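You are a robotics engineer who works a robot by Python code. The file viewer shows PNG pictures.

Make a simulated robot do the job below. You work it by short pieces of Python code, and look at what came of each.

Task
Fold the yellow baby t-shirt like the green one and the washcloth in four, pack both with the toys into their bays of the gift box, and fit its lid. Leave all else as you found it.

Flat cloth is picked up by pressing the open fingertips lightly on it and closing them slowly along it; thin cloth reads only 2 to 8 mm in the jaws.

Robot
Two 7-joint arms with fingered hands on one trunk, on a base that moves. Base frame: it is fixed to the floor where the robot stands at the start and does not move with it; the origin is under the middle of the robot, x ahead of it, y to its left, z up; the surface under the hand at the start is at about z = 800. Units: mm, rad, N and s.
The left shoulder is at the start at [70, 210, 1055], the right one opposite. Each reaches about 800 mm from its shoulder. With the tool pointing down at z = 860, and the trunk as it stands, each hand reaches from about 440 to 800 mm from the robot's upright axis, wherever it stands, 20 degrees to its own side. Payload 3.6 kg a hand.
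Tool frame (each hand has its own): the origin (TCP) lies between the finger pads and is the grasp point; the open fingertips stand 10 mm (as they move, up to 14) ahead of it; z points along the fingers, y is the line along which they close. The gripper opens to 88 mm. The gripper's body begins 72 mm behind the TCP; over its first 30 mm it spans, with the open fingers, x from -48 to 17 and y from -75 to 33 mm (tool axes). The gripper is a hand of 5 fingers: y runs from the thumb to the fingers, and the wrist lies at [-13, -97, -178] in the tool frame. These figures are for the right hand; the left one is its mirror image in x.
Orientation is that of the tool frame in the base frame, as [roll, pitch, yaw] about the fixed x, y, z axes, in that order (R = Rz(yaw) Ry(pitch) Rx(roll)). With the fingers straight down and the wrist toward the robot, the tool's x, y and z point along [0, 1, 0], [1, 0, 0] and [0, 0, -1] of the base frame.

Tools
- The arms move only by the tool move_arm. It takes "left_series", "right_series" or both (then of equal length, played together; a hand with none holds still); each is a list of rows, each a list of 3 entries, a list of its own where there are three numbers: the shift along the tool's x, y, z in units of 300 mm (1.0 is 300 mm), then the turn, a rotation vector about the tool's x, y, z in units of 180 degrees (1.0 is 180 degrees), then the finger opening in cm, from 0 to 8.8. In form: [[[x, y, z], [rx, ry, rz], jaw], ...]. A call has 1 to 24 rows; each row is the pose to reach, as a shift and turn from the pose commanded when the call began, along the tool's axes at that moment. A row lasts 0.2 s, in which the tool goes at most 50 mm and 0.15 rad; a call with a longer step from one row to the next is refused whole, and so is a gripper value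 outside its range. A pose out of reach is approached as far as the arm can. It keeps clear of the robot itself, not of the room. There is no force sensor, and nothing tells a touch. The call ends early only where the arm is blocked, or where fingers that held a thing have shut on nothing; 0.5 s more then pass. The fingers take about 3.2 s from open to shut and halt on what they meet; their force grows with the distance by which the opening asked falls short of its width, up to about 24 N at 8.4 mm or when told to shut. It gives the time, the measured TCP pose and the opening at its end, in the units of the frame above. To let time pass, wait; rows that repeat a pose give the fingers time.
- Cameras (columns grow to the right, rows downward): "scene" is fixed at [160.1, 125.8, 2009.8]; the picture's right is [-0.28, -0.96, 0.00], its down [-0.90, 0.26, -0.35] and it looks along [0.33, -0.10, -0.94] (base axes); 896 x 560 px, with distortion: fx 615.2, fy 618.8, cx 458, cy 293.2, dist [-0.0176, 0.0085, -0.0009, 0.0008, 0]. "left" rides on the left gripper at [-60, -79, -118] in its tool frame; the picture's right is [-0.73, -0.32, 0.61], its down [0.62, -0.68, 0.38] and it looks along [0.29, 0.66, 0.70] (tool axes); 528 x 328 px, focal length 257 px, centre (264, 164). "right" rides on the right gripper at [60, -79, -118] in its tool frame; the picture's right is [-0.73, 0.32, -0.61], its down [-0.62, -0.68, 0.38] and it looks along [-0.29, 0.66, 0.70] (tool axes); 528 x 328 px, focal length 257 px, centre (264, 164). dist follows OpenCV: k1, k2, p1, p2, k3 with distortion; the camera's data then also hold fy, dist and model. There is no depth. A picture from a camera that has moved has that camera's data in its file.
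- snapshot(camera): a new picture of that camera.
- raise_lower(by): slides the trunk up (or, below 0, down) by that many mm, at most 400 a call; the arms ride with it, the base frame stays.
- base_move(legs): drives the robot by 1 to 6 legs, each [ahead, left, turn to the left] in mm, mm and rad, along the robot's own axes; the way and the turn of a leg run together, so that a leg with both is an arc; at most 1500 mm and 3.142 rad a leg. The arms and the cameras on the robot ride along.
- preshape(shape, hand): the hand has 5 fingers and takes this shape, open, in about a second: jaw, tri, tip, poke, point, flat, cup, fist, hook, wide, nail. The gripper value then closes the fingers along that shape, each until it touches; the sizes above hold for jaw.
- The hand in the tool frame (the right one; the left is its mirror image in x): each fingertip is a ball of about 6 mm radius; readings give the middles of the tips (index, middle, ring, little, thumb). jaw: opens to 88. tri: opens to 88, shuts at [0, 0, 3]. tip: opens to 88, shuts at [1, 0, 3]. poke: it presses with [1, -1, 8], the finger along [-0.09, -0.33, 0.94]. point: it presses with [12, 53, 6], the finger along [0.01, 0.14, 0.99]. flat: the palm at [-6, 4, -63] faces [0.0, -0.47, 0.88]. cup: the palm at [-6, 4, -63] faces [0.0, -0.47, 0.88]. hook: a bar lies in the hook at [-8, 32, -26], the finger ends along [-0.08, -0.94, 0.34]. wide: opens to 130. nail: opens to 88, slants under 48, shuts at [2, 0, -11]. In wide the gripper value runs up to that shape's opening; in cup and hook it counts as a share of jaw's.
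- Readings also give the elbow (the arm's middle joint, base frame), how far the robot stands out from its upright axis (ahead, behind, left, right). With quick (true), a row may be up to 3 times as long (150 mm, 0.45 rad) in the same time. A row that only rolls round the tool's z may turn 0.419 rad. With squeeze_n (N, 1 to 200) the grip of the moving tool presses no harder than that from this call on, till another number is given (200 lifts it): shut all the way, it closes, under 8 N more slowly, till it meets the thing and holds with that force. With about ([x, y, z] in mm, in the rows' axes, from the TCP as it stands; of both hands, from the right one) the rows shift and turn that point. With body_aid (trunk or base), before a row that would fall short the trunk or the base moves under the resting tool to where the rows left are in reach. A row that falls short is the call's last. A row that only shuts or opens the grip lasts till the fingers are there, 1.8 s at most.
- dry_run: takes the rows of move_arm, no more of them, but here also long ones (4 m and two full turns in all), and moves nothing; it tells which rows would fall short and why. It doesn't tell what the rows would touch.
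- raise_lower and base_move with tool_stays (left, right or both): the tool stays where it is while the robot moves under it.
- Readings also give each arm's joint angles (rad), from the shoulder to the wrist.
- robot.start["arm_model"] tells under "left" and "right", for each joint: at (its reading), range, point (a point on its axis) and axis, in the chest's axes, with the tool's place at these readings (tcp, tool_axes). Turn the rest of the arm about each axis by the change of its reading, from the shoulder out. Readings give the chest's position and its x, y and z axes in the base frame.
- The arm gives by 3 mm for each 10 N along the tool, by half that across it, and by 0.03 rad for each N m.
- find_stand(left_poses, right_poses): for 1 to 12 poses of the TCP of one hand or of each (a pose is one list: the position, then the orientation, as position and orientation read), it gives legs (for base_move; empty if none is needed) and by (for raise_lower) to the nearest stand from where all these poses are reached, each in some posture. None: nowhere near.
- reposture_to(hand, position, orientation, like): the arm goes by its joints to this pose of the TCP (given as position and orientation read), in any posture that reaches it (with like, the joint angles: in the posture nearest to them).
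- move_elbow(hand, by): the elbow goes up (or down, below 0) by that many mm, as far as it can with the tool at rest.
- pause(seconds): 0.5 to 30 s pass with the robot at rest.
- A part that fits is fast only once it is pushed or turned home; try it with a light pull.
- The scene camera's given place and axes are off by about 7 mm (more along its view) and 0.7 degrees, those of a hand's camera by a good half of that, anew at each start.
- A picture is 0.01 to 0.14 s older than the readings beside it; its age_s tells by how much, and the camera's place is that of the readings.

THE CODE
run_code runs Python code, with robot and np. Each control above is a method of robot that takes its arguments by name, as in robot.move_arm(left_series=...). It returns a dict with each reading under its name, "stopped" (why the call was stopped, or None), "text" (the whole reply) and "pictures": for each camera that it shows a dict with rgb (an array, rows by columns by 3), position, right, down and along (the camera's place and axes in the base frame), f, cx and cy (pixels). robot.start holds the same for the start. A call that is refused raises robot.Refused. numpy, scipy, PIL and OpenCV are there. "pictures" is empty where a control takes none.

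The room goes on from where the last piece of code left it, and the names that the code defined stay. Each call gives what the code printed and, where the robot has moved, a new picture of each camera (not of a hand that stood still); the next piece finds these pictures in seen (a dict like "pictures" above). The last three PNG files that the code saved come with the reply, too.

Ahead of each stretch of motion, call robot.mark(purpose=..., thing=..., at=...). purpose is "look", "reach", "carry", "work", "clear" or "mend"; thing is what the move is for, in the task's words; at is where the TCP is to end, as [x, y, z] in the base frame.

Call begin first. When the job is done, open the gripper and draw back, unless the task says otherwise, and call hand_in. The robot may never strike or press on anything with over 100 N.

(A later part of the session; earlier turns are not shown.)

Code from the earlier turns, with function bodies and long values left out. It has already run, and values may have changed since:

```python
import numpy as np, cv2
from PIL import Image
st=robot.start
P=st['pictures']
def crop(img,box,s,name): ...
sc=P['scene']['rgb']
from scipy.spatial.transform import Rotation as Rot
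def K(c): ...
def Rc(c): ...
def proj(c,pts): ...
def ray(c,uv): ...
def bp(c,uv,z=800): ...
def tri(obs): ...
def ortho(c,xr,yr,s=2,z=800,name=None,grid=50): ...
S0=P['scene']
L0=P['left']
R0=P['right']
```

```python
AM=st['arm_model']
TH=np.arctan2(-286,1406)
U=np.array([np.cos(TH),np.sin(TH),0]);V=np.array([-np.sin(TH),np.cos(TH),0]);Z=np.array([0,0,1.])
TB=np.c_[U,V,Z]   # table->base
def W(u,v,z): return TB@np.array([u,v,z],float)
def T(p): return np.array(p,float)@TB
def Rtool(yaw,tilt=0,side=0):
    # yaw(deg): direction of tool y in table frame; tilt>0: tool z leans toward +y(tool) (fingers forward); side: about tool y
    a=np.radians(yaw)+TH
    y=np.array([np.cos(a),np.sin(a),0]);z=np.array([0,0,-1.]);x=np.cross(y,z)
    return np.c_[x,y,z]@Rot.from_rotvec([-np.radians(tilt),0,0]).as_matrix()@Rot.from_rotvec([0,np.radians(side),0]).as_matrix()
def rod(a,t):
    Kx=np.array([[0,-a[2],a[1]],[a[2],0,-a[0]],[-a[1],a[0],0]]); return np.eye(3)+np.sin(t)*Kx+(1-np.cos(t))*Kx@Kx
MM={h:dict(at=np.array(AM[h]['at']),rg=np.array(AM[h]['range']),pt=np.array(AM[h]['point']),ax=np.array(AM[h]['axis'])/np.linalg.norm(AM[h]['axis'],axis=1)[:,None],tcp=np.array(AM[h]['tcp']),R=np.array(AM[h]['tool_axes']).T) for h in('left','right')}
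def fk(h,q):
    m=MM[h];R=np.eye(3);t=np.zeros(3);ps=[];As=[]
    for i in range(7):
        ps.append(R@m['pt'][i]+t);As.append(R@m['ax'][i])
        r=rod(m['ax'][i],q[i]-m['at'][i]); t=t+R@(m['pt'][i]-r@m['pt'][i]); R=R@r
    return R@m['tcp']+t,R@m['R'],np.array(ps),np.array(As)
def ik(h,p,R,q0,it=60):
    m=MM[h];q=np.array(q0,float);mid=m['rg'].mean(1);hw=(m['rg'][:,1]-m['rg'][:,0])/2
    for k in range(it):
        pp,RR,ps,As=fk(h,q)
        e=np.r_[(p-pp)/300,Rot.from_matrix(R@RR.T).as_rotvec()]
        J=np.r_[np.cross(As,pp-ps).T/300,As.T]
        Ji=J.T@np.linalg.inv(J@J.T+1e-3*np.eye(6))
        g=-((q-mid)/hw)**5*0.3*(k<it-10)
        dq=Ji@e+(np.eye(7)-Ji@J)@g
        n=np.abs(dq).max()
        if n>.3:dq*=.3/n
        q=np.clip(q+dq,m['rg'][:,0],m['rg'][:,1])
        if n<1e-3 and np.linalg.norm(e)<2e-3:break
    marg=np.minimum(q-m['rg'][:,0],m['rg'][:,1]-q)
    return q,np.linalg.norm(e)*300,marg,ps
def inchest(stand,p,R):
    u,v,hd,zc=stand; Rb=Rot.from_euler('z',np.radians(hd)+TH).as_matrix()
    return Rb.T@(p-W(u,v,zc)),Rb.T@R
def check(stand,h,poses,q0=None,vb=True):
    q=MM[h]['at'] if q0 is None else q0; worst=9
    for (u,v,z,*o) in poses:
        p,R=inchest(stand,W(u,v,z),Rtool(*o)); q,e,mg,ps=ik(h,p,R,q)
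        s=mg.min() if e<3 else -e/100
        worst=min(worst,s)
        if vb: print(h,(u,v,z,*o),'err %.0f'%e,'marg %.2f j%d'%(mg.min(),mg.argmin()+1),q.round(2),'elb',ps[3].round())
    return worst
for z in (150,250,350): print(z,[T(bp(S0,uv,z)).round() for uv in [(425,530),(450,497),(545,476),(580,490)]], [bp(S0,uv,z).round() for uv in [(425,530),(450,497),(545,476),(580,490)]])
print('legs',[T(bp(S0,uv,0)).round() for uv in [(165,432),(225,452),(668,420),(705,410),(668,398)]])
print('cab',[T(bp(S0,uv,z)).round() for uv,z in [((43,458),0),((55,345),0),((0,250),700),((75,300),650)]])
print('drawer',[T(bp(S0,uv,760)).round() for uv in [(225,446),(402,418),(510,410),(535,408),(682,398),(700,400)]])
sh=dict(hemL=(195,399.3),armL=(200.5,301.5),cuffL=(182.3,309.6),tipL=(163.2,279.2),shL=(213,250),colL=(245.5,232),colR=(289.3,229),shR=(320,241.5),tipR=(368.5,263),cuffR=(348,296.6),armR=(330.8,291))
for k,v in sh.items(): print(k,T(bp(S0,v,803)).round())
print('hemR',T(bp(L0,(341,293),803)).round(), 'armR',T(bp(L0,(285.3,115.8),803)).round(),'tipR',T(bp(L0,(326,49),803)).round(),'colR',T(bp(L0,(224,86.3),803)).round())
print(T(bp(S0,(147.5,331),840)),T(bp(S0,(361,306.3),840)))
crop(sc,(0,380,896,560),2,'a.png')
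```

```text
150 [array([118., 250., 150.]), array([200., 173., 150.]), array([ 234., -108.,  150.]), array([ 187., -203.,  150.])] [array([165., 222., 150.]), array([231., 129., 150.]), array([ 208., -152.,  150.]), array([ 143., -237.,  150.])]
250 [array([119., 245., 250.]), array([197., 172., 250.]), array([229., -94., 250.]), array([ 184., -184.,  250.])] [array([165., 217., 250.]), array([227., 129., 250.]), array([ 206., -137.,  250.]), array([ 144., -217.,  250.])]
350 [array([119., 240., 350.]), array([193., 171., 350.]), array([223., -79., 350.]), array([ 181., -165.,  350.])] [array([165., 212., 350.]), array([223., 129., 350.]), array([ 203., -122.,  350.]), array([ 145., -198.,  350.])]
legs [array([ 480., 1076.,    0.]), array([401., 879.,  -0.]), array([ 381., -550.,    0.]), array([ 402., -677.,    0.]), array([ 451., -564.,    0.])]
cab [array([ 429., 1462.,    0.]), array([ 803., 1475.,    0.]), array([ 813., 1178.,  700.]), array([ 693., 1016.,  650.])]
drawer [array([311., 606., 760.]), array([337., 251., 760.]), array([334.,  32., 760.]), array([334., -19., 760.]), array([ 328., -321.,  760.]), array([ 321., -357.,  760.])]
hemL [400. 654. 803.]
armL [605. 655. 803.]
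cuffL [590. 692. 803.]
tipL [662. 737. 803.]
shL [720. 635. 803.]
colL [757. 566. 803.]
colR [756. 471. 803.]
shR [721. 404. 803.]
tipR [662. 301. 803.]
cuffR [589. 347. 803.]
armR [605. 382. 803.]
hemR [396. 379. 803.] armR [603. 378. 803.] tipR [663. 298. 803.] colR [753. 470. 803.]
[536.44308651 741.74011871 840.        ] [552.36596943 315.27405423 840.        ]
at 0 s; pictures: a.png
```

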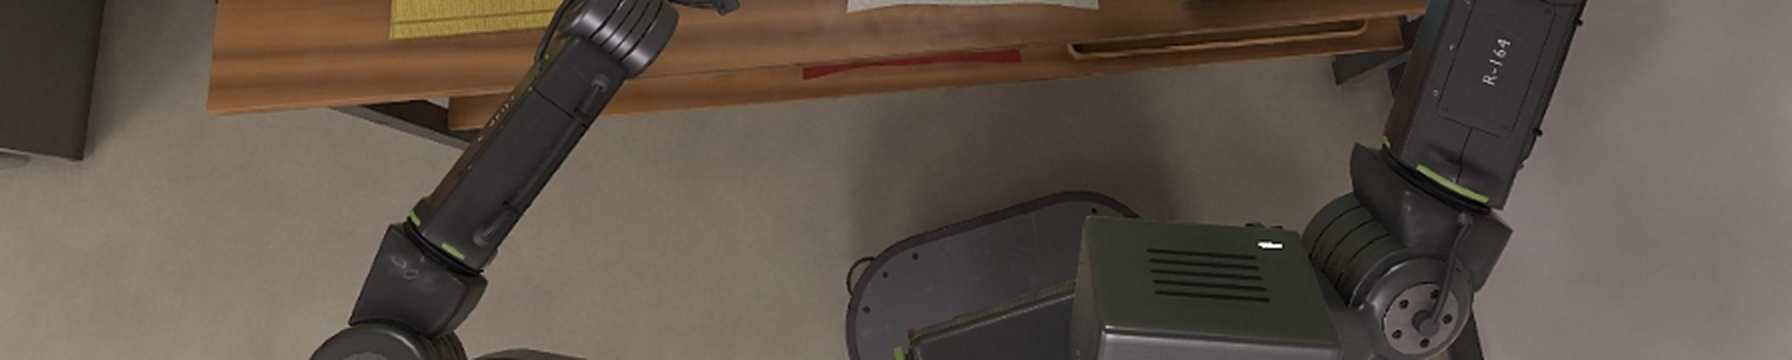

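```python
import itertools,time
far=[(660,708,812),(660,740,1000),(660,750,1210),(660,600,1050),(660,420,920),(660,520,820),(660,450,820)]
near=[(415,645,812),(415,740,960),(415,750,1160),(415,600,1000),(415,420,870),(415,480,820)]
res=[]
t0=time.time()
for hd,hf,hn in [(0,'left','right'),(-20,'left','right'),(-40,'left','right'),(0,'right','left'),(20,'right','left'),(40,'right','left')]:
  for su in (60,):
    for sv in ((450,550,650,750) if hd<=0 and hf=='left' else (300,400,500,600)):
      for zc in (1150,1280):
        out=[]
        for h,ps_ in((hf,far),(hn,near)):
            ys=(-90,-60) if (h=='left' and hd<=0) else ((90,60,-90) if h=='left' else (90,60,-60) if hd<0 else (90,60))
            out.append([(y,round(check((su,sv,hd,zc),h,[(*p,y) for p in ps_],vb=False),2)) for y in ys])
        print(hd,hf,su,sv,zc,out)
print(time.time()-t0)
```

```text
0 left 60 450 1150 [[(-90, np.float64(-2.44)), (-60, np.float64(-0.46))], [(90, np.float64(-0.84)), (60, np.float64(0.06))]]
0 left 60 450 1280 [[(-90, np.float64(-0.97)), (-60, np.float64(0.09))], [(90, np.float64(-1.41)), (60, np.float64(0.06))]]
0 left 60 550 1150 [[(-90, np.float64(-1.97)), (-60, np.float64(0.0))], [(90, np.float64(-1.65)), (60, np.float64(0.11))]]
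0 left 60 550 1280 [[(-90, np.float64(-0.63)), (-60, np.float64(-0.2))], [(90, np.float64(-0.8)), (60, np.float64(0.11))]]
0 left 60 650 1150 [[(-90, np.float64(-1.15)), (-60, np.float64(-15.08))], [(90, np.float64(-4.56)), (60, np.float64(-1.26))]]
0 left 60 650 1280 [[(-90, np.float64(-1.25)), (-60, np.float64(-1.03))], [(90, np.float64(-2.73)), (60, np.float64(0.03))]]
0 left 60 750 1150 [[(-90, np.float64(-2.1)), (-60, np.float64(-2.7))], [(90, np.float64(-4.54)), (60, np.float64(-3.0))]]
0 left 60 750 1280 [[(-90, np.float64(-16.72)), (-60, np.float64(-2.79))], [(90, np.float64(-4.43)), (60, np.float64(-3.55))]]
-20 left 60 450 1150 [[(-90, np.float64(-2.14)), (-60, np.float64(-0.73))], [(90, np.float64(-2.77)), (60, np.float64(-1.67)), (-60, np.float64(-4.88))]]
-20 left 60 450 1280 [[(-90, np.float64(-0.83)), (-60, np.float64(-0.05))], [(90, np.float64(-2.93)), (60, np.float64(-1.75)), (-60, np.float64(-4.24))]]
-20 left 60 550 1150 [[(-90, np.float64(-0.95)), (-60, np.float64(-0.24))], [(90, np.float64(-1.05)), (60, np.float64(0.03)), (-60, np.float64(-3.2))]]
-20 left 60 550 1280 [[(-90, np.float64(-0.21)), (-60, np.float64(0.13))], [(90, np.float64(-1.56)), (60, np.float64(0.02)), (-60, np.float64(-2.87))]]
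-20 left 60 650 1150 [[(-90, np.float64(-0.42)), (-60, np.float64(0.04))], [(90, np.float64(-3.39)), (60, np.float64(-1.46)), (-60, np.float64(-1.43))]]
-20 left 60 650 1280 [[(-90, np.float64(-0.28)), (-60, np.float64(0.23))], [(90, np.float64(-1.03)), (60, np.float64(-0.18)), (-60, np.float64(-1.53))]]
-20 left 60 750 1150 [[(-90, np.float64(-14.76)), (-60, np.float64(0.12))], [(90, np.float64(-4.86)), (60, np.float64(-2.66)), (-60, np.float64(-0.12))]]
-20 left 60 750 1280 [[(-90, np.float64(-1.0)), (-60, np.float64(-0.73))], [(90, np.float64(-1.7)), (60, np.float64(-3.39)), (-60, np.float64(-0.34))]]
-40 left 60 450 1150 [[(-90, np.float64(-1.83)), (-60, np.float64(-0.21))], [(90, np.float64(-4.07)), (60, np.float64(-3.13)), (-60, np.float64(-5.12))]]
-40 left 60 450 1280 [[(-90, np.float64(-2.7)), (-60, np.float64(0.0))], [(90, np.float64(-4.15)), (60, np.float64(-3.08)), (-60, np.float64(-4.74))]]
-40 left 60 550 1150 [[(-90, np.float64(-0.65)), (-60, np.float64(0.04))], [(90, np.float64(-3.27)), (60, np.float64(-1.6)), (-60, np.float64(-3.59))]]
-40 left 60 550 1280 [[(-90, np.float64(-2.92)), (-60, np.float64(-2.17))], [(90, np.float64(-2.92)), (60, np.float64(-1.64)), (-60, np.float64(-3.96))]]
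-40 left 60 650 1150 [[(-90, np.float64(-1.53)), (-60, np.float64(-1.2))], [(90, np.float64(-4.05)), (60, np.float64(-2.09)), (-60, np.float64(-2.44))]]
-40 left 60 650 1280 [[(-90, np.float64(0.14)), (-60, np.float64(-2.62))], [(90, np.float64(-1.73)), (60, np.float64(-2.8)), (-60, np.float64(-2.7))]]
-40 left 60 750 1150 [[(-90, np.float64(-0.49)), (-60, np.float64(-0.3))], [(90, np.float64(-6.6)), (60, np.float64(-0.54)), (-60, np.float64(-1.15))]]
-40 left 60 750 1280 [[(-90, np.float64(0.06)), (-60, np.float64(0.15))], [(90, np.float64(-1.27)), (60, np.float64(-3.94)), (-60, np.float64(-1.41))]]
0 right 60 300 1150 [[(90, np.float64(-4.89)), (60, np.float64(-4.02))], [(-90, np.float64(-1.03)), (-60, np.float64(-0.09))]]
0 right 60 300 1280 [[(90, np.float64(-5.01)), (60, np.float64(-3.4))], [(-90, np.float64(-0.11)), (-60, np.float64(0.16))]]
0 right 60 400 1150 [[(90, np.float64(-4.8)), (60, np.float64(-2.05))], [(-90, np.float64(-1.53)), (-60, np.float64(-0.77))]]
0 right 60 400 1280 [[(90, np.float64(-4.85)), (60, np.float64(-14.67))], [(-90, np.float64(-2.23)), (-60, np.float64(0.15))]]
0 right 60 500 1150 [[(90, np.float64(-4.9)), (60, np.float64(-2.28))], [(-90, np.float64(-0.43)), (-60, np.float64(-0.05))]]
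0 right 60 500 1280 [[(90, np.float64(-5.25)), (60, np.float64(-3.04))], [(-90, np.float64(0.09)), (-60, np.float64(0.11))]]
0 right 60 600 1150 [[(90, np.float64(-5.59)), (60, np.float64(-2.37))], [(-90, np.float64(0.08)), (-60, np.float64(0.04))]]
0 right 60 600 1280 [[(90, np.float64(-5.58)), (60, np.float64(-3.85))], [(-90, np.float64(0.25)), (-60, np.float64(0.07))]]
20 right 60 300 1150 [[(90, np.float64(-3.58)), (60, np.float64(-13.23))], [(90, np.float64(-0.57)), (60, np.float64(-0.07)), (-90, np.float64(-1.49))]]
20 right 60 300 1280 [[(90, np.float64(-13.64)), (60, np.float64(-14.13))], [(90, np.float64(-0.27)), (60, np.float64(-0.13)), (-90, np.float64(-0.48))]]
20 right 60 400 1150 [[(90, np.float64(-3.81)), (60, np.float64(-1.23))], [(90, np.float64(-0.51)), (60, np.float64(-0.14)), (-90, np.float64(-0.59))]]
20 right 60 400 1280 [[(90, np.float64(-13.44)), (60, np.float64(-1.53))], [(90, np.float64(-0.55)), (60, np.float64(-0.29)), (-90, np.float64(0.0))]]
20 right 60 500 1150 [[(90, np.float64(-3.5)), (60, np.float64(-0.96))], [(90, np.float64(-1.81)), (60, np.float64(-1.34)), (-90, np.float64(-0.07))]]
20 right 60 500 1280 [[(90, np.float64(-4.91)), (60, np.float64(-1.64))], [(90, np.float64(-1.81)), (60, np.float64(-1.38)), (-90, np.float64(0.15))]]
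20 right 60 600 1150 [[(90, np.float64(-4.15)), (60, np.float64(-1.96))], [(90, np.float64(-3.16)), (60, np.float64(-2.69)), (-90, np.float64(0.09))]]
20 right 60 600 1280 [[(90, np.float64(-6.01)), (60, np.float64(-4.07))], [(90, np.float64(-3.02)), (60, np.float64(-2.33)), (-90, np.float64(0.07))]]
40 right 60 300 1150 [[(90, np.float64(-12.83)), (60, np.float64(-0.94))], [(90, np.float64(-0.63)), (60, np.float64(-0.07)), (-90, np.float64(-2.94))]]
40 right 60 300 1280 [[(90, np.float64(-13.81)), (60, np.float64(-1.33))], [(90, np.float64(-0.74)), (60, np.float64(-0.13)), (-90, np.float64(-0.95))]]
40 right 60 400 1150 [[(90, np.float64(-2.71)), (60, np.float64(-0.1))], [(90, np.float64(-1.81)), (60, np.float64(-1.23)), (-90, np.float64(-0.93))]]
40 right 60 400 1280 [[(90, np.float64(-4.2)), (60, np.float64(0.12))], [(90, np.float64(-1.83)), (60, np.float64(-1.16)), (-90, np.float64(-0.14))]]
40 right 60 500 1150 [[(90, np.float64(-3.55)), (60, np.float64(-1.12))], [(90, np.float64(-3.05)), (60, np.float64(-2.55)), (-90, np.float64(-0.26))]]
40 right 60 500 1280 [[(90, np.float64(-5.08)), (60, np.float64(-1.33))], [(90, np.float64(-2.75)), (60, np.float64(-1.5)), (-90, np.float64(0.01))]]
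40 right 60 600 1150 [[(90, np.float64(-5.0)), (60, np.float64(-2.25))], [(90, np.float64(-4.27)), (60, np.float64(-3.88)), (-90, np.float64(-1.58))]]
40 right 60 600 1280 [[(90, np.float64(-4.37)), (60, np.float64(-4.02))], [(90, np.float64(-3.45)), (60, np.float64(-3.13)), (-90, np.float64(-1.74))]]
15.345652103424072
at 0 s; pictures: none, as the robot has not moved
```

```python
def dens(ps,step=50):
    ps=[np.array(list(p)+[0]*(6-len(p)),float) for p in ps];out=[ps[0]]
    for a,b in zip(ps,ps[1:]):
        n=int(max(1,np.ceil(max(np.linalg.norm((b-a)[:3])/step,np.abs(b-a)[3:].max()/15))))
        out+=[a+(b-a)*k/n for k in range(1,n+1)]
    return [tuple(o) for o in out]
def chk2(stand,h,poses,vb=False):
    u,v,hd,zc=stand
    q=MM[h]['at'].copy()
    p0,R0_=fk(h,q)[:2]
    p1,R1=inchest(stand,W(*poses[0][:3]),Rtool(*poses[0][3:]))
    rv=Rot.from_matrix(R1@R0_.T).as_rotvec()
    for t in np.linspace(0,1,6)[1:]: q=ik(h,p0+(p1-p0)*t,Rot.from_rotvec(rv*t).as_matrix()@R0_,q,25)[0]
    worst=9;wi=None
    for P_ in dens(poses,70):
        p,R=inchest(stand,W(*P_[:3]),Rtool(*P_[3:])); q,e,mg,ps=ik(h,p,R,q,25)
        mg=mg.copy(); mg[3]=min(q[3]-0.45,2.513-q[3])
        s=mg.min() if e<4 else -e/100
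        if s<worst: worst=s;wi=(int(mg.argmin()+1),tuple(int(x) for x in P_[:3]))
        if vb: print(np.round(P_),'err %.0f'%e,'marg %.2f j%d'%(mg.min(),mg.argmin()+1),q.round(2),'elb',ps[3].round())
    return round(float(worst),2),wi
def far(y,t): return [(660,708,812,y,0),(660,690,1000,y,t*.4),(660,700,1210,y,t),(660,392,930,y,t*.3),(660,500,820,y,0),(660,659,815,y,0),(660,542,920,y,0),(660,425,820,y,0)]
def near(y,t): return [(415,645,812,y,0),(415,680,950,y,t*.4),(415,700,1155,y,t),(415,392,875,y,t*.3),(415,440,820,y,0),(415,592,815,y,0),(415,490,820,y,0)]
t0=time.time()
for hd in (0,-15):
  for su in (50,90):
    for sv in (500,560,620):
      for zc in (1120,1220):
        s=(su,sv,hd,zc)
        print(s,'L',[chk2(s,'left',far(y,30)) for y in (-60,-75)],'R',[chk2(s,'right',near(y,30)) for y in (60,75)])
print(time.time()-t0)
```

```text
(50, 500, 0, 1120) L [(0.22, (6, (660, 700, 1210))), (-0.1, (6, (660, 700, 1210)))] R [(0.03, (4, (415, 443, 921))), (-1.09, (7, (415, 392, 875)))]
(50, 500, 0, 1220) L [(0.2, (4, (660, 425, 820))), (-0.04, (4, (660, 425, 820)))] R [(0.11, (4, (415, 546, 1015))), (0.1, (3, (415, 392, 875)))]
(50, 560, 0, 1120) L [(0.29, (4, (660, 425, 820))), (-0.05, (4, (660, 425, 820)))] R [(-0.53, (7, (415, 392, 875))), (-2.13, (7, (415, 392, 875)))]
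(50, 560, 0, 1220) L [(-0.14, (4, (660, 425, 820))), (-0.36, (4, (660, 425, 820)))] R [(0.04, (4, (415, 546, 1015))), (-1.12, (3, (415, 392, 875)))]
(50, 620, 0, 1120) L [(-0.98, (4, (660, 425, 820))), (-0.9, (4, (660, 392, 930)))] R [(-1.9, (7, (415, 392, 875))), (-2.67, (7, (415, 392, 875)))]
(50, 620, 0, 1220) L [(-0.76, (4, (660, 425, 820))), (-0.95, (4, (660, 392, 930)))] R [(-2.21, (7, (415, 392, 875))), (-4.58, (4, (415, 443, 921)))]
(90, 500, 0, 1120) L [(0.26, (6, (660, 700, 1210))), (0.05, (6, (660, 700, 1210)))] R [(-0.61, (4, (415, 443, 921))), (-0.48, (7, (415, 392, 875)))]
(90, 500, 0, 1220) L [(0.38, (6, (660, 700, 1210))), (0.16, (6, (660, 700, 1210)))] R [(-0.06, (4, (415, 494, 968))), (0.09, (4, (415, 546, 1015)))]
(90, 560, 0, 1120) L [(0.35, (6, (660, 700, 1210))), (0.15, (6, (660, 700, 1210)))] R [(-0.85, (4, (415, 494, 968))), (-2.02, (7, (415, 392, 875)))]
(90, 560, 0, 1220) L [(0.31, (2, (660, 425, 820))), (0.08, (4, (660, 425, 820)))] R [(-0.53, (4, (415, 546, 1015))), (-1.58, (3, (415, 392, 875)))]
(90, 620, 0, 1120) L [(0.2, (2, (660, 425, 820))), (0.1, (4, (660, 425, 820)))] R [(-1.89, (7, (415, 392, 875))), (-3.17, (7, (415, 392, 875)))]
(90, 620, 0, 1220) L [(-0.42, (4, (660, 425, 820))), (-0.87, (4, (660, 425, 820)))] R [(-1.92, (7, (415, 392, 875))), (-3.67, (7, (415, 392, 875)))]
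(50, 500, -15, 1120) L [(0.22, (6, (660, 700, 1210))), (0.01, (6, (660, 700, 1210)))] R [(0.23, (2, (415, 645, 812))), (-1.51, (7, (415, 392, 875)))]
(50, 500, -15, 1220) L [(0.34, (6, (660, 700, 1210))), (0.13, (6, (660, 700, 1210)))] R [(0.22, (2, (415, 645, 812))), (0.09, (3, (415, 392, 875)))]
(50, 560, -15, 1120) L [(0.31, (6, (660, 700, 1210))), (0.12, (6, (660, 700, 1210)))] R [(-0.61, (7, (415, 392, 875))), (-2.18, (7, (415, 392, 875)))]
(50, 560, -15, 1220) L [(0.45, (6, (660, 700, 1210))), (0.23, (6, (660, 700, 1210)))] R [(0.2, (3, (415, 392, 875))), (-0.23, (3, (415, 392, 875)))]
(50, 620, -15, 1120) L [(0.39, (6, (660, 700, 1210))), (0.21, (6, (660, 700, 1210)))] R [(-1.79, (7, (415, 392, 875))), (-1.19, (3, (415, 392, 875)))]
(50, 620, -15, 1220) L [(0.24, (4, (660, 425, 820))), (-0.08, (4, (660, 425, 820)))] R [(-0.26, (3, (415, 392, 875))), (-0.59, (3, (415, 392, 875)))]
(90, 500, -15, 1120) L [(0.23, (6, (660, 700, 1210))), (0.06, (6, (660, 700, 1210)))] R [(0.1, (4, (415, 443, 921))), (0.03, (3, (415, 392, 875)))]
(90, 500, -15, 1220) L [(0.39, (6, (660, 700, 1210))), (0.17, (6, (660, 700, 1210)))] R [(0.18, (4, (415, 494, 968))), (0.16, (3, (415, 392, 875)))]
(90, 560, -15, 1120) L [(0.33, (6, (660, 700, 1210))), (0.17, (6, (660, 700, 1210)))] R [(-0.05, (7, (415, 392, 875))), (-2.01, (7, (415, 392, 875)))]
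(90, 560, -15, 1220) L [(0.5, (6, (660, 700, 1210))), (0.28, (6, (660, 700, 1210)))] R [(0.1, (4, (415, 546, 1015))), (-0.24, (3, (415, 392, 875)))]
(90, 620, -15, 1120) L [(0.41, (6, (660, 700, 1210))), (0.25, (6, (660, 700, 1210)))] R [(-1.69, (7, (415, 392, 875))), (-1.62, (3, (415, 392, 875)))]
(90, 620, -15, 1220) L [(0.49, (6, (660, 542, 920))), (0.37, (6, (660, 700, 1210)))] R [(-0.32, (3, (415, 392, 875))), (-0.87, (3, (415, 392, 875)))]
8.816299200057983
at 0 s; pictures: none, as the robot has not moved
```

```python
from scipy.interpolate import PchipInterpolator
from scipy.spatial.transform import Slerp
LAST=dict(st);CMD={};JAW={'left':8.8,'right':8.8};HIST=[]
def meas(h,r=None):
    r=r or LAST
    return np.array(r[h+'_position'],float),Rot.from_euler('xyz',r[h+'_orientation']).as_matrix()
def sync(hs=('left','right')):
    for h in hs: CMD[h]=meas(h)
def upd(r):
    LAST.update({k:v for k,v in r.items() if k!='pictures'}); HIST.append(r); return r
def params(R):
    # inverse of Rtool
    B=np.array([[0,1,0],[1,0,0],[0,0,-1.]])
    M=B.T@TB.T@R
    a=Rot.from_matrix(M).as_euler('ZXY',degrees=True)
    return -a[0],-a[1],a[2]
def show(r=None):
    r=r or LAST
    for h in('left','right'):
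        p,R=meas(h,r); print(h,'uvz',T(p).round(1),'ang',np.round(params(R),1),'open',r[h+'_opening'],'dev',T(p-CMD[h][0]).round(1),'q',np.round(r[h+'_joint angles'],2),'elb',T(r[h+'_elbow']).round())
    x,y,a=r['robot x, y, heading']; print('t',r['time_s'],'stop',r['stopped'],'base',T([x,y,0]).round()[:2],round(np.degrees(a-TH),1),'chest z',r['chest position'][2])
def leg_to(u,v,hd):
    x,y,a=LAST['robot x, y, heading'];p=W(u,v,0);d=np.array([p[0]-x,p[1]-y]);th=np.radians(hd)+TH-a
    d=np.array([[np.cos(a),np.sin(a)],[-np.sin(a),np.cos(a)]])@d
    if abs(th)>1e-4:
        Vm=np.array([[np.sin(th),-(1-np.cos(th))],[1-np.cos(th),np.sin(th)]])/th; d=np.linalg.solve(Vm,d)
    return [float(d[0]),float(d[1]),float(th)]
def cur(h):
    p,R=CMD[h]; return np.r_[T(p),params(R),JAW[h]]
def plan(left=None,right=None,step=40,ease=True,rot=0.13):
    # waypoints: (u,v,z,yaw,tilt,side,jaw cm)
    ws={h:np.array([cur(h)]+[list(x) for x in w],float) for h,w in(('left',left),('right',right)) if w is not None}
    n=len(next(iter(ws.values())))
    def cost(w): 
        d=np.diff(w,axis=0); return np.maximum(np.linalg.norm(d[:,:3],axis=1)/step,np.radians(np.linalg.norm(d[:,3:6],axis=1))/rot)
    c=np.maximum(np.max([cost(w) for w in ws.values()],axis=0),1e-3); s=np.r_[0,np.cumsum(c)]
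    f={h:PchipInterpolator(s,w) for h,w in ws.items()}
    sf=np.linspace(0,s[-1],600); cf=np.r_[0,np.cumsum(np.max([cost(f[h](sf)) for h in f],axis=0)+1e-9)]
    Ltot=cf[-1]
    if ease and Ltot>1.5:
        N=int(np.ceil(Ltot+1.4)); wts=np.ones(N); wts[0]=.55; wts[-1]=.3; wts[-2]=min(wts[-2],.75)
    else: N=max(1,int(np.ceil(Ltot))); wts=np.ones(N)
    ss=np.interp(np.cumsum(wts)/wts.sum()*Ltot,cf,sf)
    return {h:f[h](ss) for h in f}
def rows(h,tr):
    p0,R0_=CMD[h];out=[]
    for w in tr:
        p=W(*w[:3]);R=Rtool(*w[3:6])
        out.append([(R0_.T@(p-p0)/300).tolist(),(Rot.from_matrix(R0_.T@R).as_rotvec()/np.pi).tolist(),float(np.clip(w[6],0,8.8))])
    return out
def dry(tr):
    n=len(next(iter(tr.values()))); idx=np.unique(np.linspace(0,n-1,min(n,24)).round().astype(int))
    r=robot.dry_run(**{h+'_series':rows(h,np.array(t)[idx]) for h,t in tr.items()}); print(r['text']); return r
def run(tr,vb=True,**kw):
    n=len(next(iter(tr.values()))); k=int(np.ceil(n/24)); b=np.linspace(0,n,k+1).round().astype(int)
    for i,j in zip(b,b[1:]):
        r=upd(robot.move_arm(**{h+'_series':rows(h,t[i:j]) for h,t in tr.items()},**kw))
        for h,t in tr.items():
            w=t[j-1]; CMD[h]=(W(*w[:3]),Rtool(*w[3:6])); JAW[h]=float(w[6])
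        if r['stopped'] or 'short' in r['text']:
            print('!!',r['text']); break
    if vb: show()
    return r
def go(left=None,right=None,step=40,ease=True,rot=.13,vb=True,**kw): return run(plan(left,right,step,ease,rot),vb,**kw)
def mark(p,thing,uvz): robot.mark(purpose=p,thing=thing,at=[float(x) for x in W(*uvz[:3]).round()])
sync(); print(params(Rtool(-60,20,10))); show()
S=(70,505,-15,1220)
print(chk2(S,'left',[(738,522,815,-45),(680,522,930,-45),(575,522,985,-45),(470,522,930,-45),(415,522,830,-45)]),chk2(S,'right',[(738,412,815,45),(680,412,930,45),(575,412,985,45),(470,412,930,45),(415,412,830,45)]))
mark('reach','yellow baby t-shirt',(660,708,812))
lg=leg_to(70,505,-15);print(lg)
r=upd(robot.base_move(legs=[lg]));sync();show()
if not r['stopped']:
    r=upd(robot.raise_lower(by=165,tool_stays='both'));sync();show();print(r['text'])
```

```text
(np.float64(-60.00000000000001), np.float64(20.000000000000004), np.float64(10.000000000000007))
left uvz [435.  366.3 905.7] ang [11.5 -0.1 -0. ] open 87.7 dev [0. 0. 0.] q [ 1.75  1.25 -1.67  2.14  1.13 -1.2   0.98] elb [  92.  521. 1075.]
right uvz [553.   -1.6 985.8] ang [11.7  0.  -0.1] open 87.7 dev [0. 0. 0.] q [ 2.18  0.65 -1.97  1.9  -1.74  1.18 -1.86] elb [ 359. -309. 1195.]
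t 0.0 stop None base [-0. -2.] 11.7 chest z 1055.3
(0.09, (4, (470, 522, 930))) (-3.45, (4, (738, 412, 815)))
[56.45298333367612, 513.2713984743754, -0.46647541701864526]
left uvz [617.3 648.6 906.3] ang [-13.9  -0.1   0. ] open 87.7 dev [0. 0. 0.] q [ 1.75  1.25 -1.67  2.14  1.13 -1.21  0.98] elb [ 374.  936. 1075.]
right uvz [566.1 265.3 985.8] ang [-13.7   0.    0. ] open 87.7 dev [0. 0. 0.] q [ 2.18  0.65 -1.97  1.9  -1.74  1.18 -1.86] elb [ 260.   72. 1195.]
t 3.2 stop None base [ 66. 508.] -14.0 chest z 1055.3
left uvz [617.9 650.  905.1] ang [-13.9  -0.2  -0. ] open 87.7 dev [0. 0. 0.] q [ 1.4   1.18 -1.83  2.03  0.67 -0.91  1.24] elb [ 389.  923. 1188.]
right uvz [566.5 266.4 985. ] ang [-13.7  -0.1  -0.1] open 87.7 dev [0. 0. 0.] q [ 1.88  0.61 -2.13  1.94 -2.19  1.02 -1.55] elb [ 298.   71. 1285.]
t 6.0 stop None base [ 66. 508.] -14.0 chest z 1220.1
time_s: 6.0
left_position: [735.1, 513.8, 905.1]
left_orientation: [-3.138, 0.0, 1.128]
left_opening: 87.7
left_shape: jaw
left_fingertips: [[-5.1, 49.0, 2.0], [8.3, 49.9, 2.9], [22.9, 50.2, 0.3], [35.8, 48.3, -15.6], [0.5, -49.8, 1.0]]
left_joint angles: [1.401, 1.175, -1.831, 2.033, 0.668, -0.911, 1.236]
left_elbow: [565.0, 827.0, 1188.0]
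right_position: [608.2, 148.1, 985.0]
right_orientation: [-3.14, 0.002, 1.131]
right_opening: 87.7
right_shape: jaw
right_fingertips: [[4.7, 48.9, 1.8], [-8.7, 48.8, 2.3], [-23.0, 49.7, -0.7], [-35.5, 48.1, -16.1], [0.5, -49.5, 1.5]]
right_joint angles: [1.876, 0.613, -2.131, 1.944, -2.192, 1.025, -1.552]
right_elbow: [306.0, 10.0, 1285.0]
trunk travel left (down, up): [-756.0, 184.0]
robot x, y, heading: [166.1, 485.1, -0.445]
stands out: [600.0, 270.0, 550.0, 440.0]
chest position: [170.6, 481.2, 1220.1]
chest axes: [[0.9034, -0.4288, -0.0027], [0.4288, 0.9034, -0.0006], [0.0027, -0.0007, 1.0]]
at 6 s; pictures: scene, right, left
```

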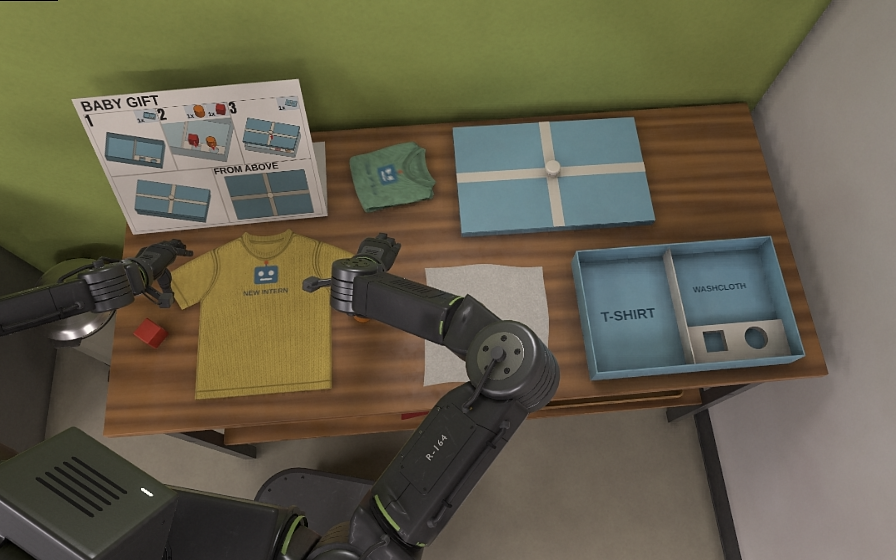

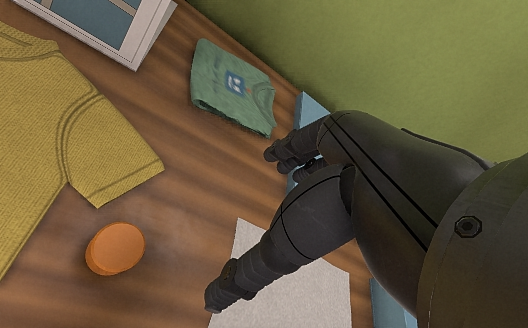

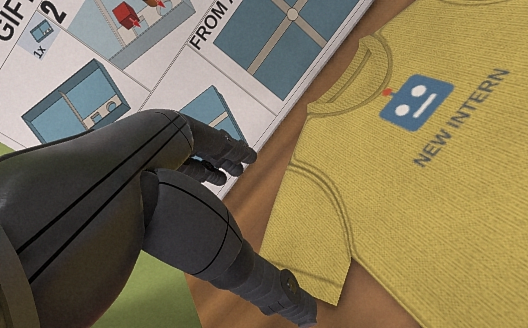

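```python
S1=seen['scene'];L1=seen['left'];R1=seen['right']
def orthoT(c,ur,vr,s=2,z=800,name=None,grid=50):
    c2=dict(c)
    for k in('position','right','down','along'): c2[k]=T(c[k])
    return ortho(c2,ur,vr,s,z,name,grid)
crop(R1['rgb'],(170,25,300,150),8,'a.png')
a=orthoT(S1,(350,800),(270,790),1.5,803);b=orthoT(L1,(350,800),(270,790),1.5,803);c=orthoT(R1,(350,800),(270,790),1.5,803);d=orthoT(L0,(350,800),(270,790),1.5,803)
Image.fromarray(np.vstack([np.hstack([a,b]),np.hstack([c,d])])).save('b.png')
crop(L1['rgb'],(240,150,420,328),6,'c.png')
```

```text
at 6 s; pictures: a.png, b.png, c.png
```

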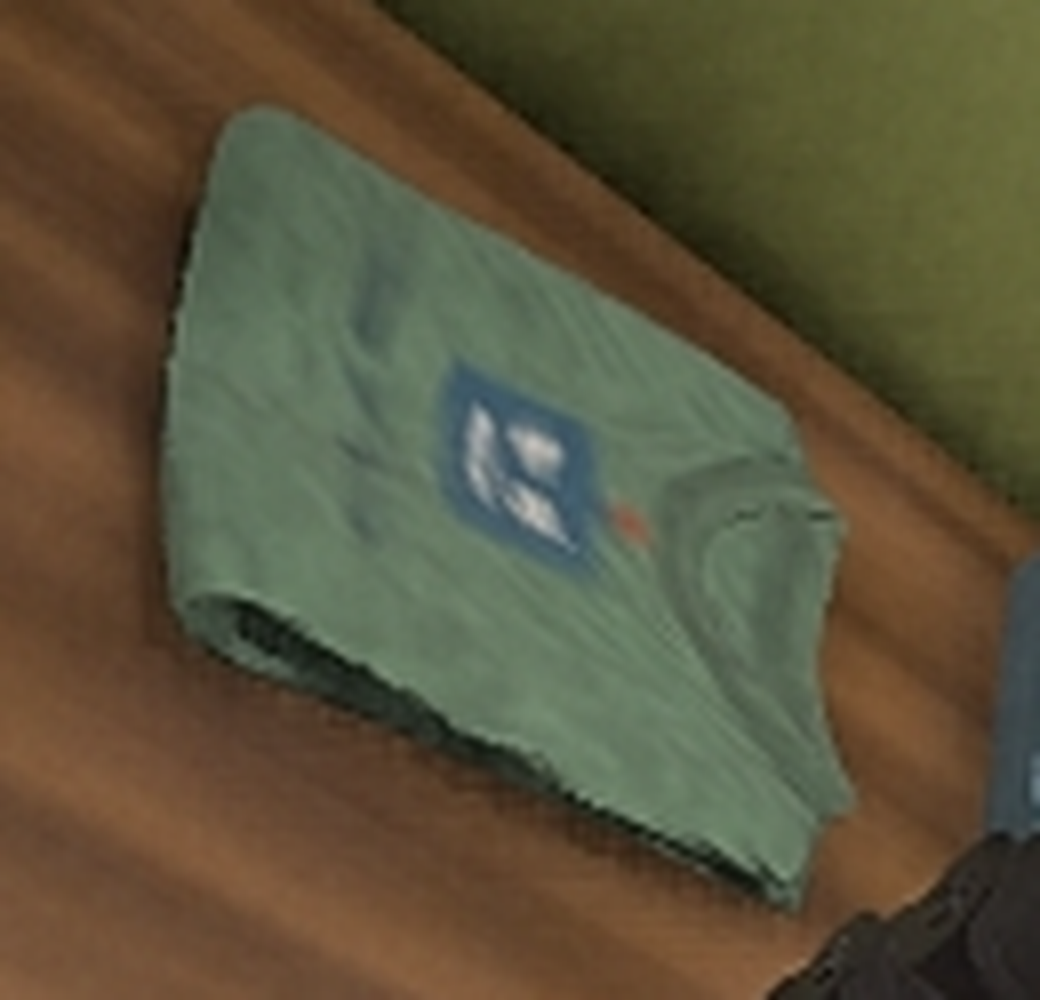

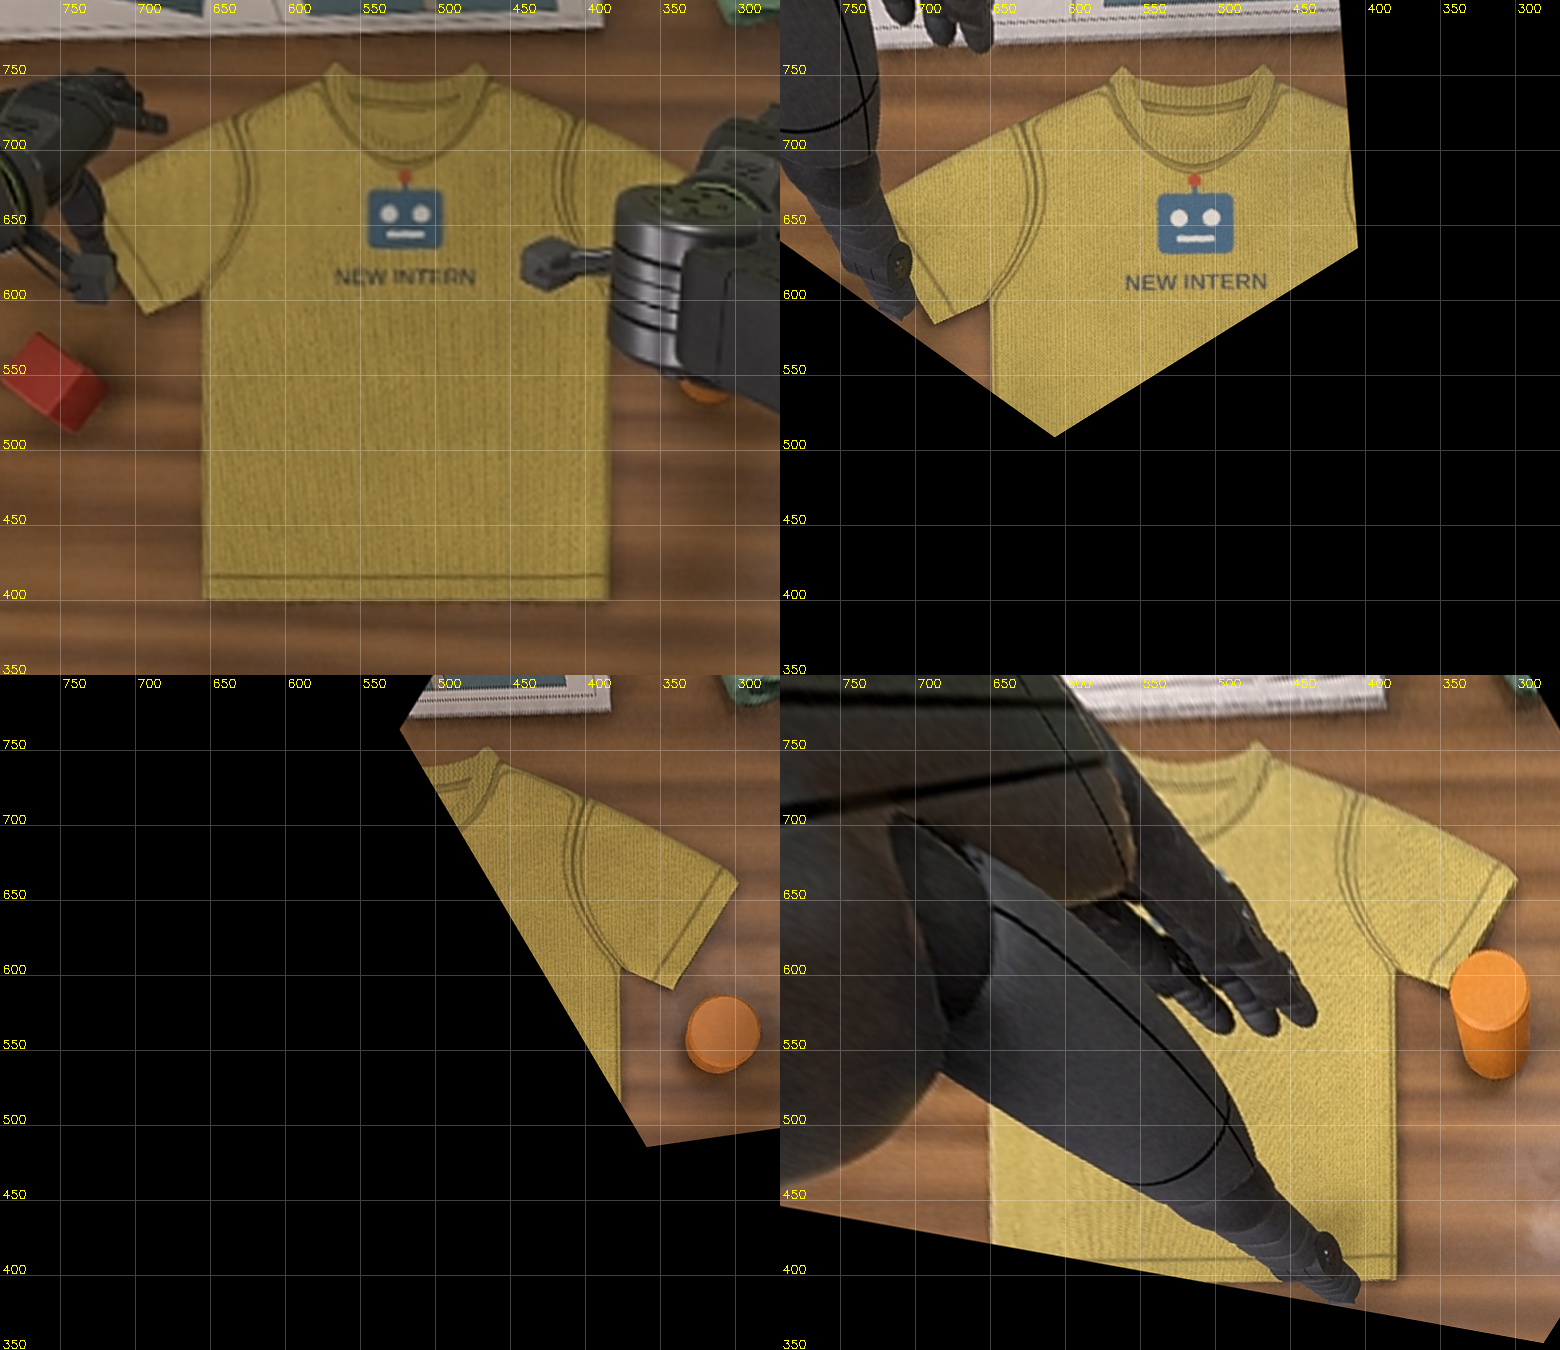

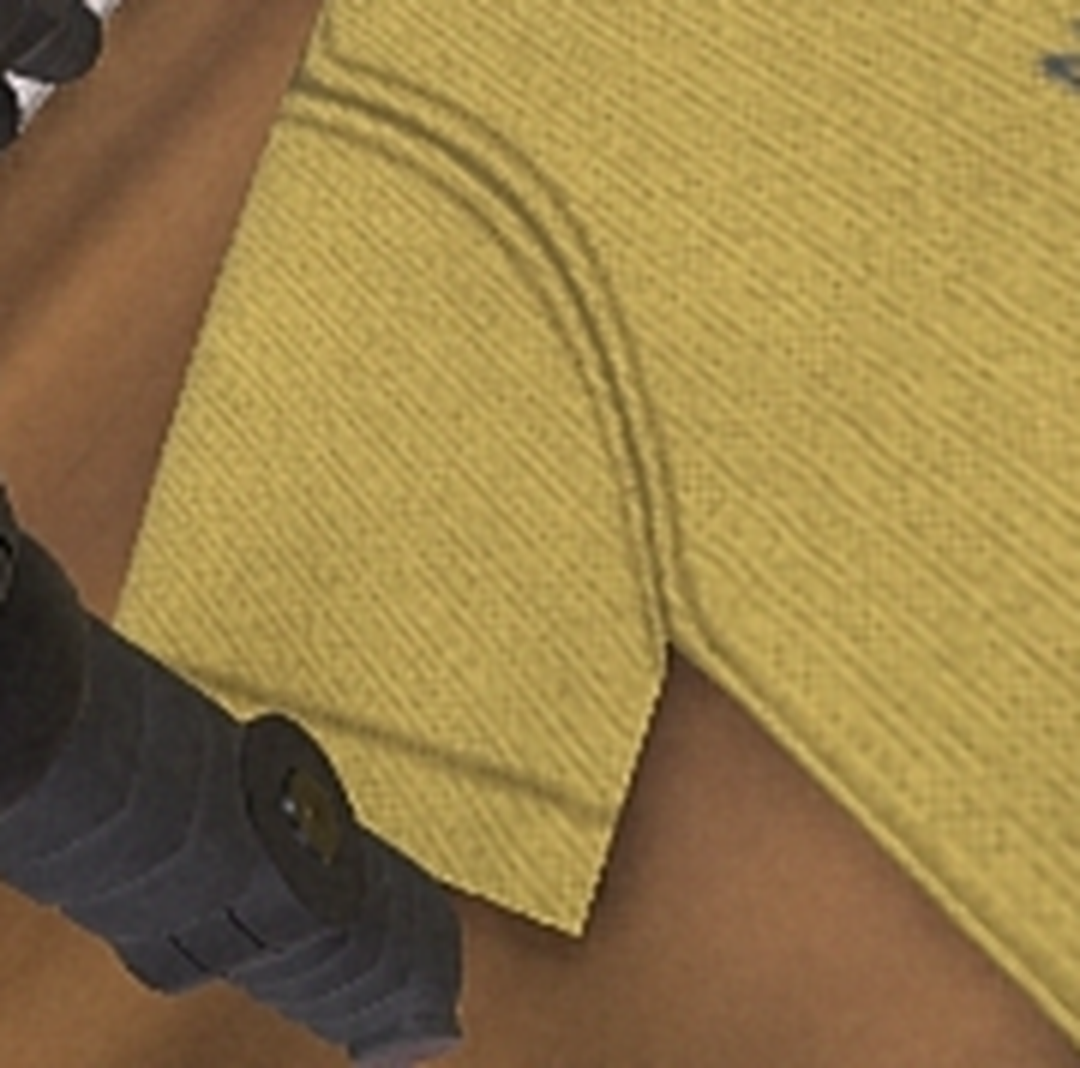

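```python
Lw=[(657,697,850,-65,0,0,3),(657,697,812,-65,0,0,3),(657,690,1000,-63,10,0,0),(657,700,1210,-60,30,0,0),(657,550,1060,-60,20,0,0),(657,395,925,-60,8,0,0),(657,500,820,-65,0,0,0)]
Rw=[(414,625,850,70,0,0,3),(414,625,812,70,0,0,3),(414,680,950,65,10,0,0),(414,700,1140,60,30,0,0),(414,550,990,60,20,0,0),(414,395,855,62,8,0,0),(414,430,820,65,0,0,0)]
tr=plan(Lw,Rw)
r=dry(tr)
```

```text
every row is in reach
left fingertips at the last pose, as now bent (base frame): [[749.0, 310.0, 820.0], [763.0, 312.0, 819.0], [776.0, 315.0, 822.0], [788.0, 320.0, 838.0], [731.0, 407.0, 821.0]]
right fingertips at the last pose, as now bent (base frame): [[516.0, 381.0, 819.0], [528.0, 374.0, 818.0], [539.0, 365.0, 821.0], [548.0, 356.0, 837.0], [461.0, 299.0, 820.0]]
at 6 s; pictures: scene
```

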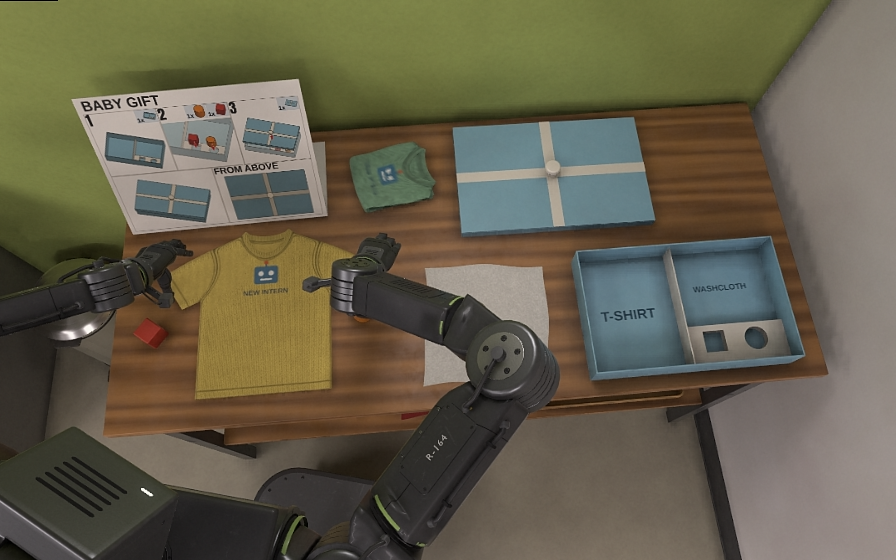

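```python
mark('reach','yellow baby t-shirt',(657,697,812))
go([(645,685,880,-48,0,0,4.5),(657,697,835,-65,0,0,3.2)],[(450,540,910,45,0,0,4.5),(414,625,835,70,0,0,3.2)],step=45)
print(LAST['left_fingertips'],LAST['right_fingertips'])
```

```text
left uvz [656.4 696.8 836.2] ang [-64.9   0.3  -0.1] open 32.3 dev [-0.6 -0.2  1.2] q [ 1.25  1.09 -1.8   1.41  2.12 -0.56 -0.99] elb [ 400.  907. 1163.]
right uvz [414.4 625.3 836.1] ang [69.8  0.1 -0.3] open 30.2 dev [0.4 0.3 1.1] q [ 1.32 -0.07 -2.02  1.69 -2.34  0.63 -2.43] elb [ 380.  261. 1133.]
t 9.8 stop None base [ 66. 508.] -14.0 chest z 1221.2
[[-5.0, 22.2, 2.6], [9.4, 22.4, 3.2], [22.8, 22.8, -0.5], [35.3, 24.0, -9.8], [0.1, -22.4, 2.9]] [[5.5, 20.6, 3.7], [-9.0, 21.2, 3.3], [-23.0, 21.9, 0.0], [-36.4, 24.2, -9.6], [-0.8, -22.7, 2.8]]
at 10 s; pictures: scene, right, left
```

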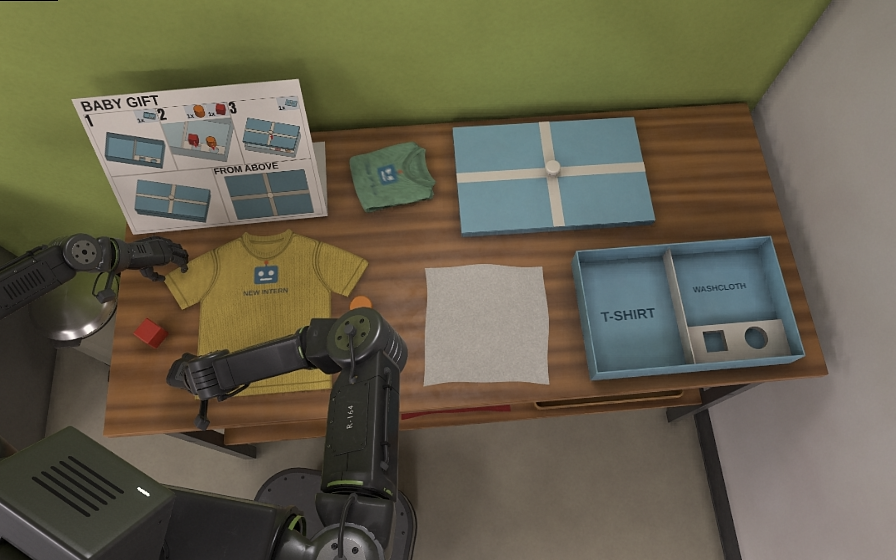

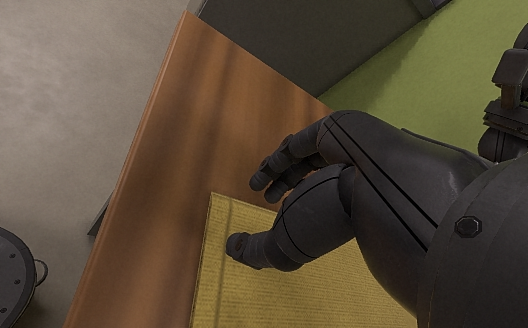

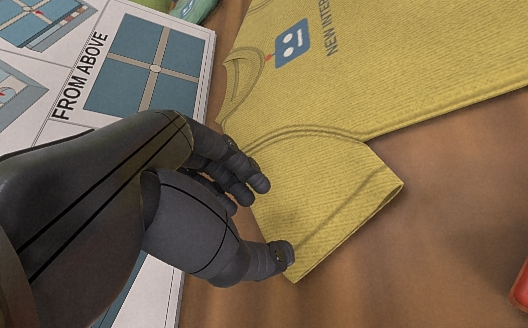

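```python
S2=seen['scene'];L2=seen['left'];R2=seen['right']
def tips(h,r=None):
    r=r or LAST;p,R=meas(h,r);return p+np.array(r[h+'_fingertips'])@R.T
def overlay(c,pts,box,s,name=None,col=(255,0,0)):
    im=np.array(Image.fromarray(c['rgb']).crop(box).resize((int((box[2]-box[0])*s),int((box[3]-box[1])*s)),Image.LANCZOS))
    for i,uv in enumerate(proj(c,pts)):
        x,y=(uv[0]-box[0])*s,(uv[1]-box[1])*s
        if abs(x)<1e4 and abs(y)<1e4: cv2.circle(im,(int(x),int(y)),3,col if i<5 else (0,255,255),-1)
    if name: Image.fromarray(im).save(name)
    return im
for h,c,n,box in(('left',L2,'a.png',(200,100,420,300)),('right',R2,'b.png',(170,120,340,290))):
    t=tips(h);g=t.copy();g[:,2]=804
    print(T(t).round()); overlay(c,np.r_[t,g],box,5,n)
print('cuff',tri([(L1,(336.7,306)),(L2,(403,183))]),'arm',tri([(L1,(351.3,256.5)),(L2,(363,141))]))
print('dot',tri([(L1,(386.5,92)),(L2,(268,57))]))
print(T(bp(R2,(211.5,192),804)),T(bp(L2,(295,283.5),804)),T(bp(L2,(403,183),804)))
```

```text
[[661. 675. 834.]
 [674. 680. 833.]
 [687. 686. 837.]
 [699. 690. 846.]
 [647. 717. 833.]]
[[416. 647. 832.]
 [430. 642. 833.]
 [444. 638. 836.]
 [457. 635. 846.]
 [407. 604. 833.]]
cuff (array([709.41887082, 555.39463144, 806.51482204]), [1.7998175052651926, 1.7998175052651604]) arm (array([719.27896438, 517.79008221, 804.54051626]), [1.3317096463493425, 1.3317096463491418])
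dot (array([768.68392891, 369.22682717, 805.44217866]), [1.2425021457190235, 1.2425021457193552])
[395.35193866 643.27303914 804.        ] [658.33503864 733.33089158 804.        ] [586.57114414 684.19797616 804.        ]
at 10 s; pictures: a.png, b.png
```

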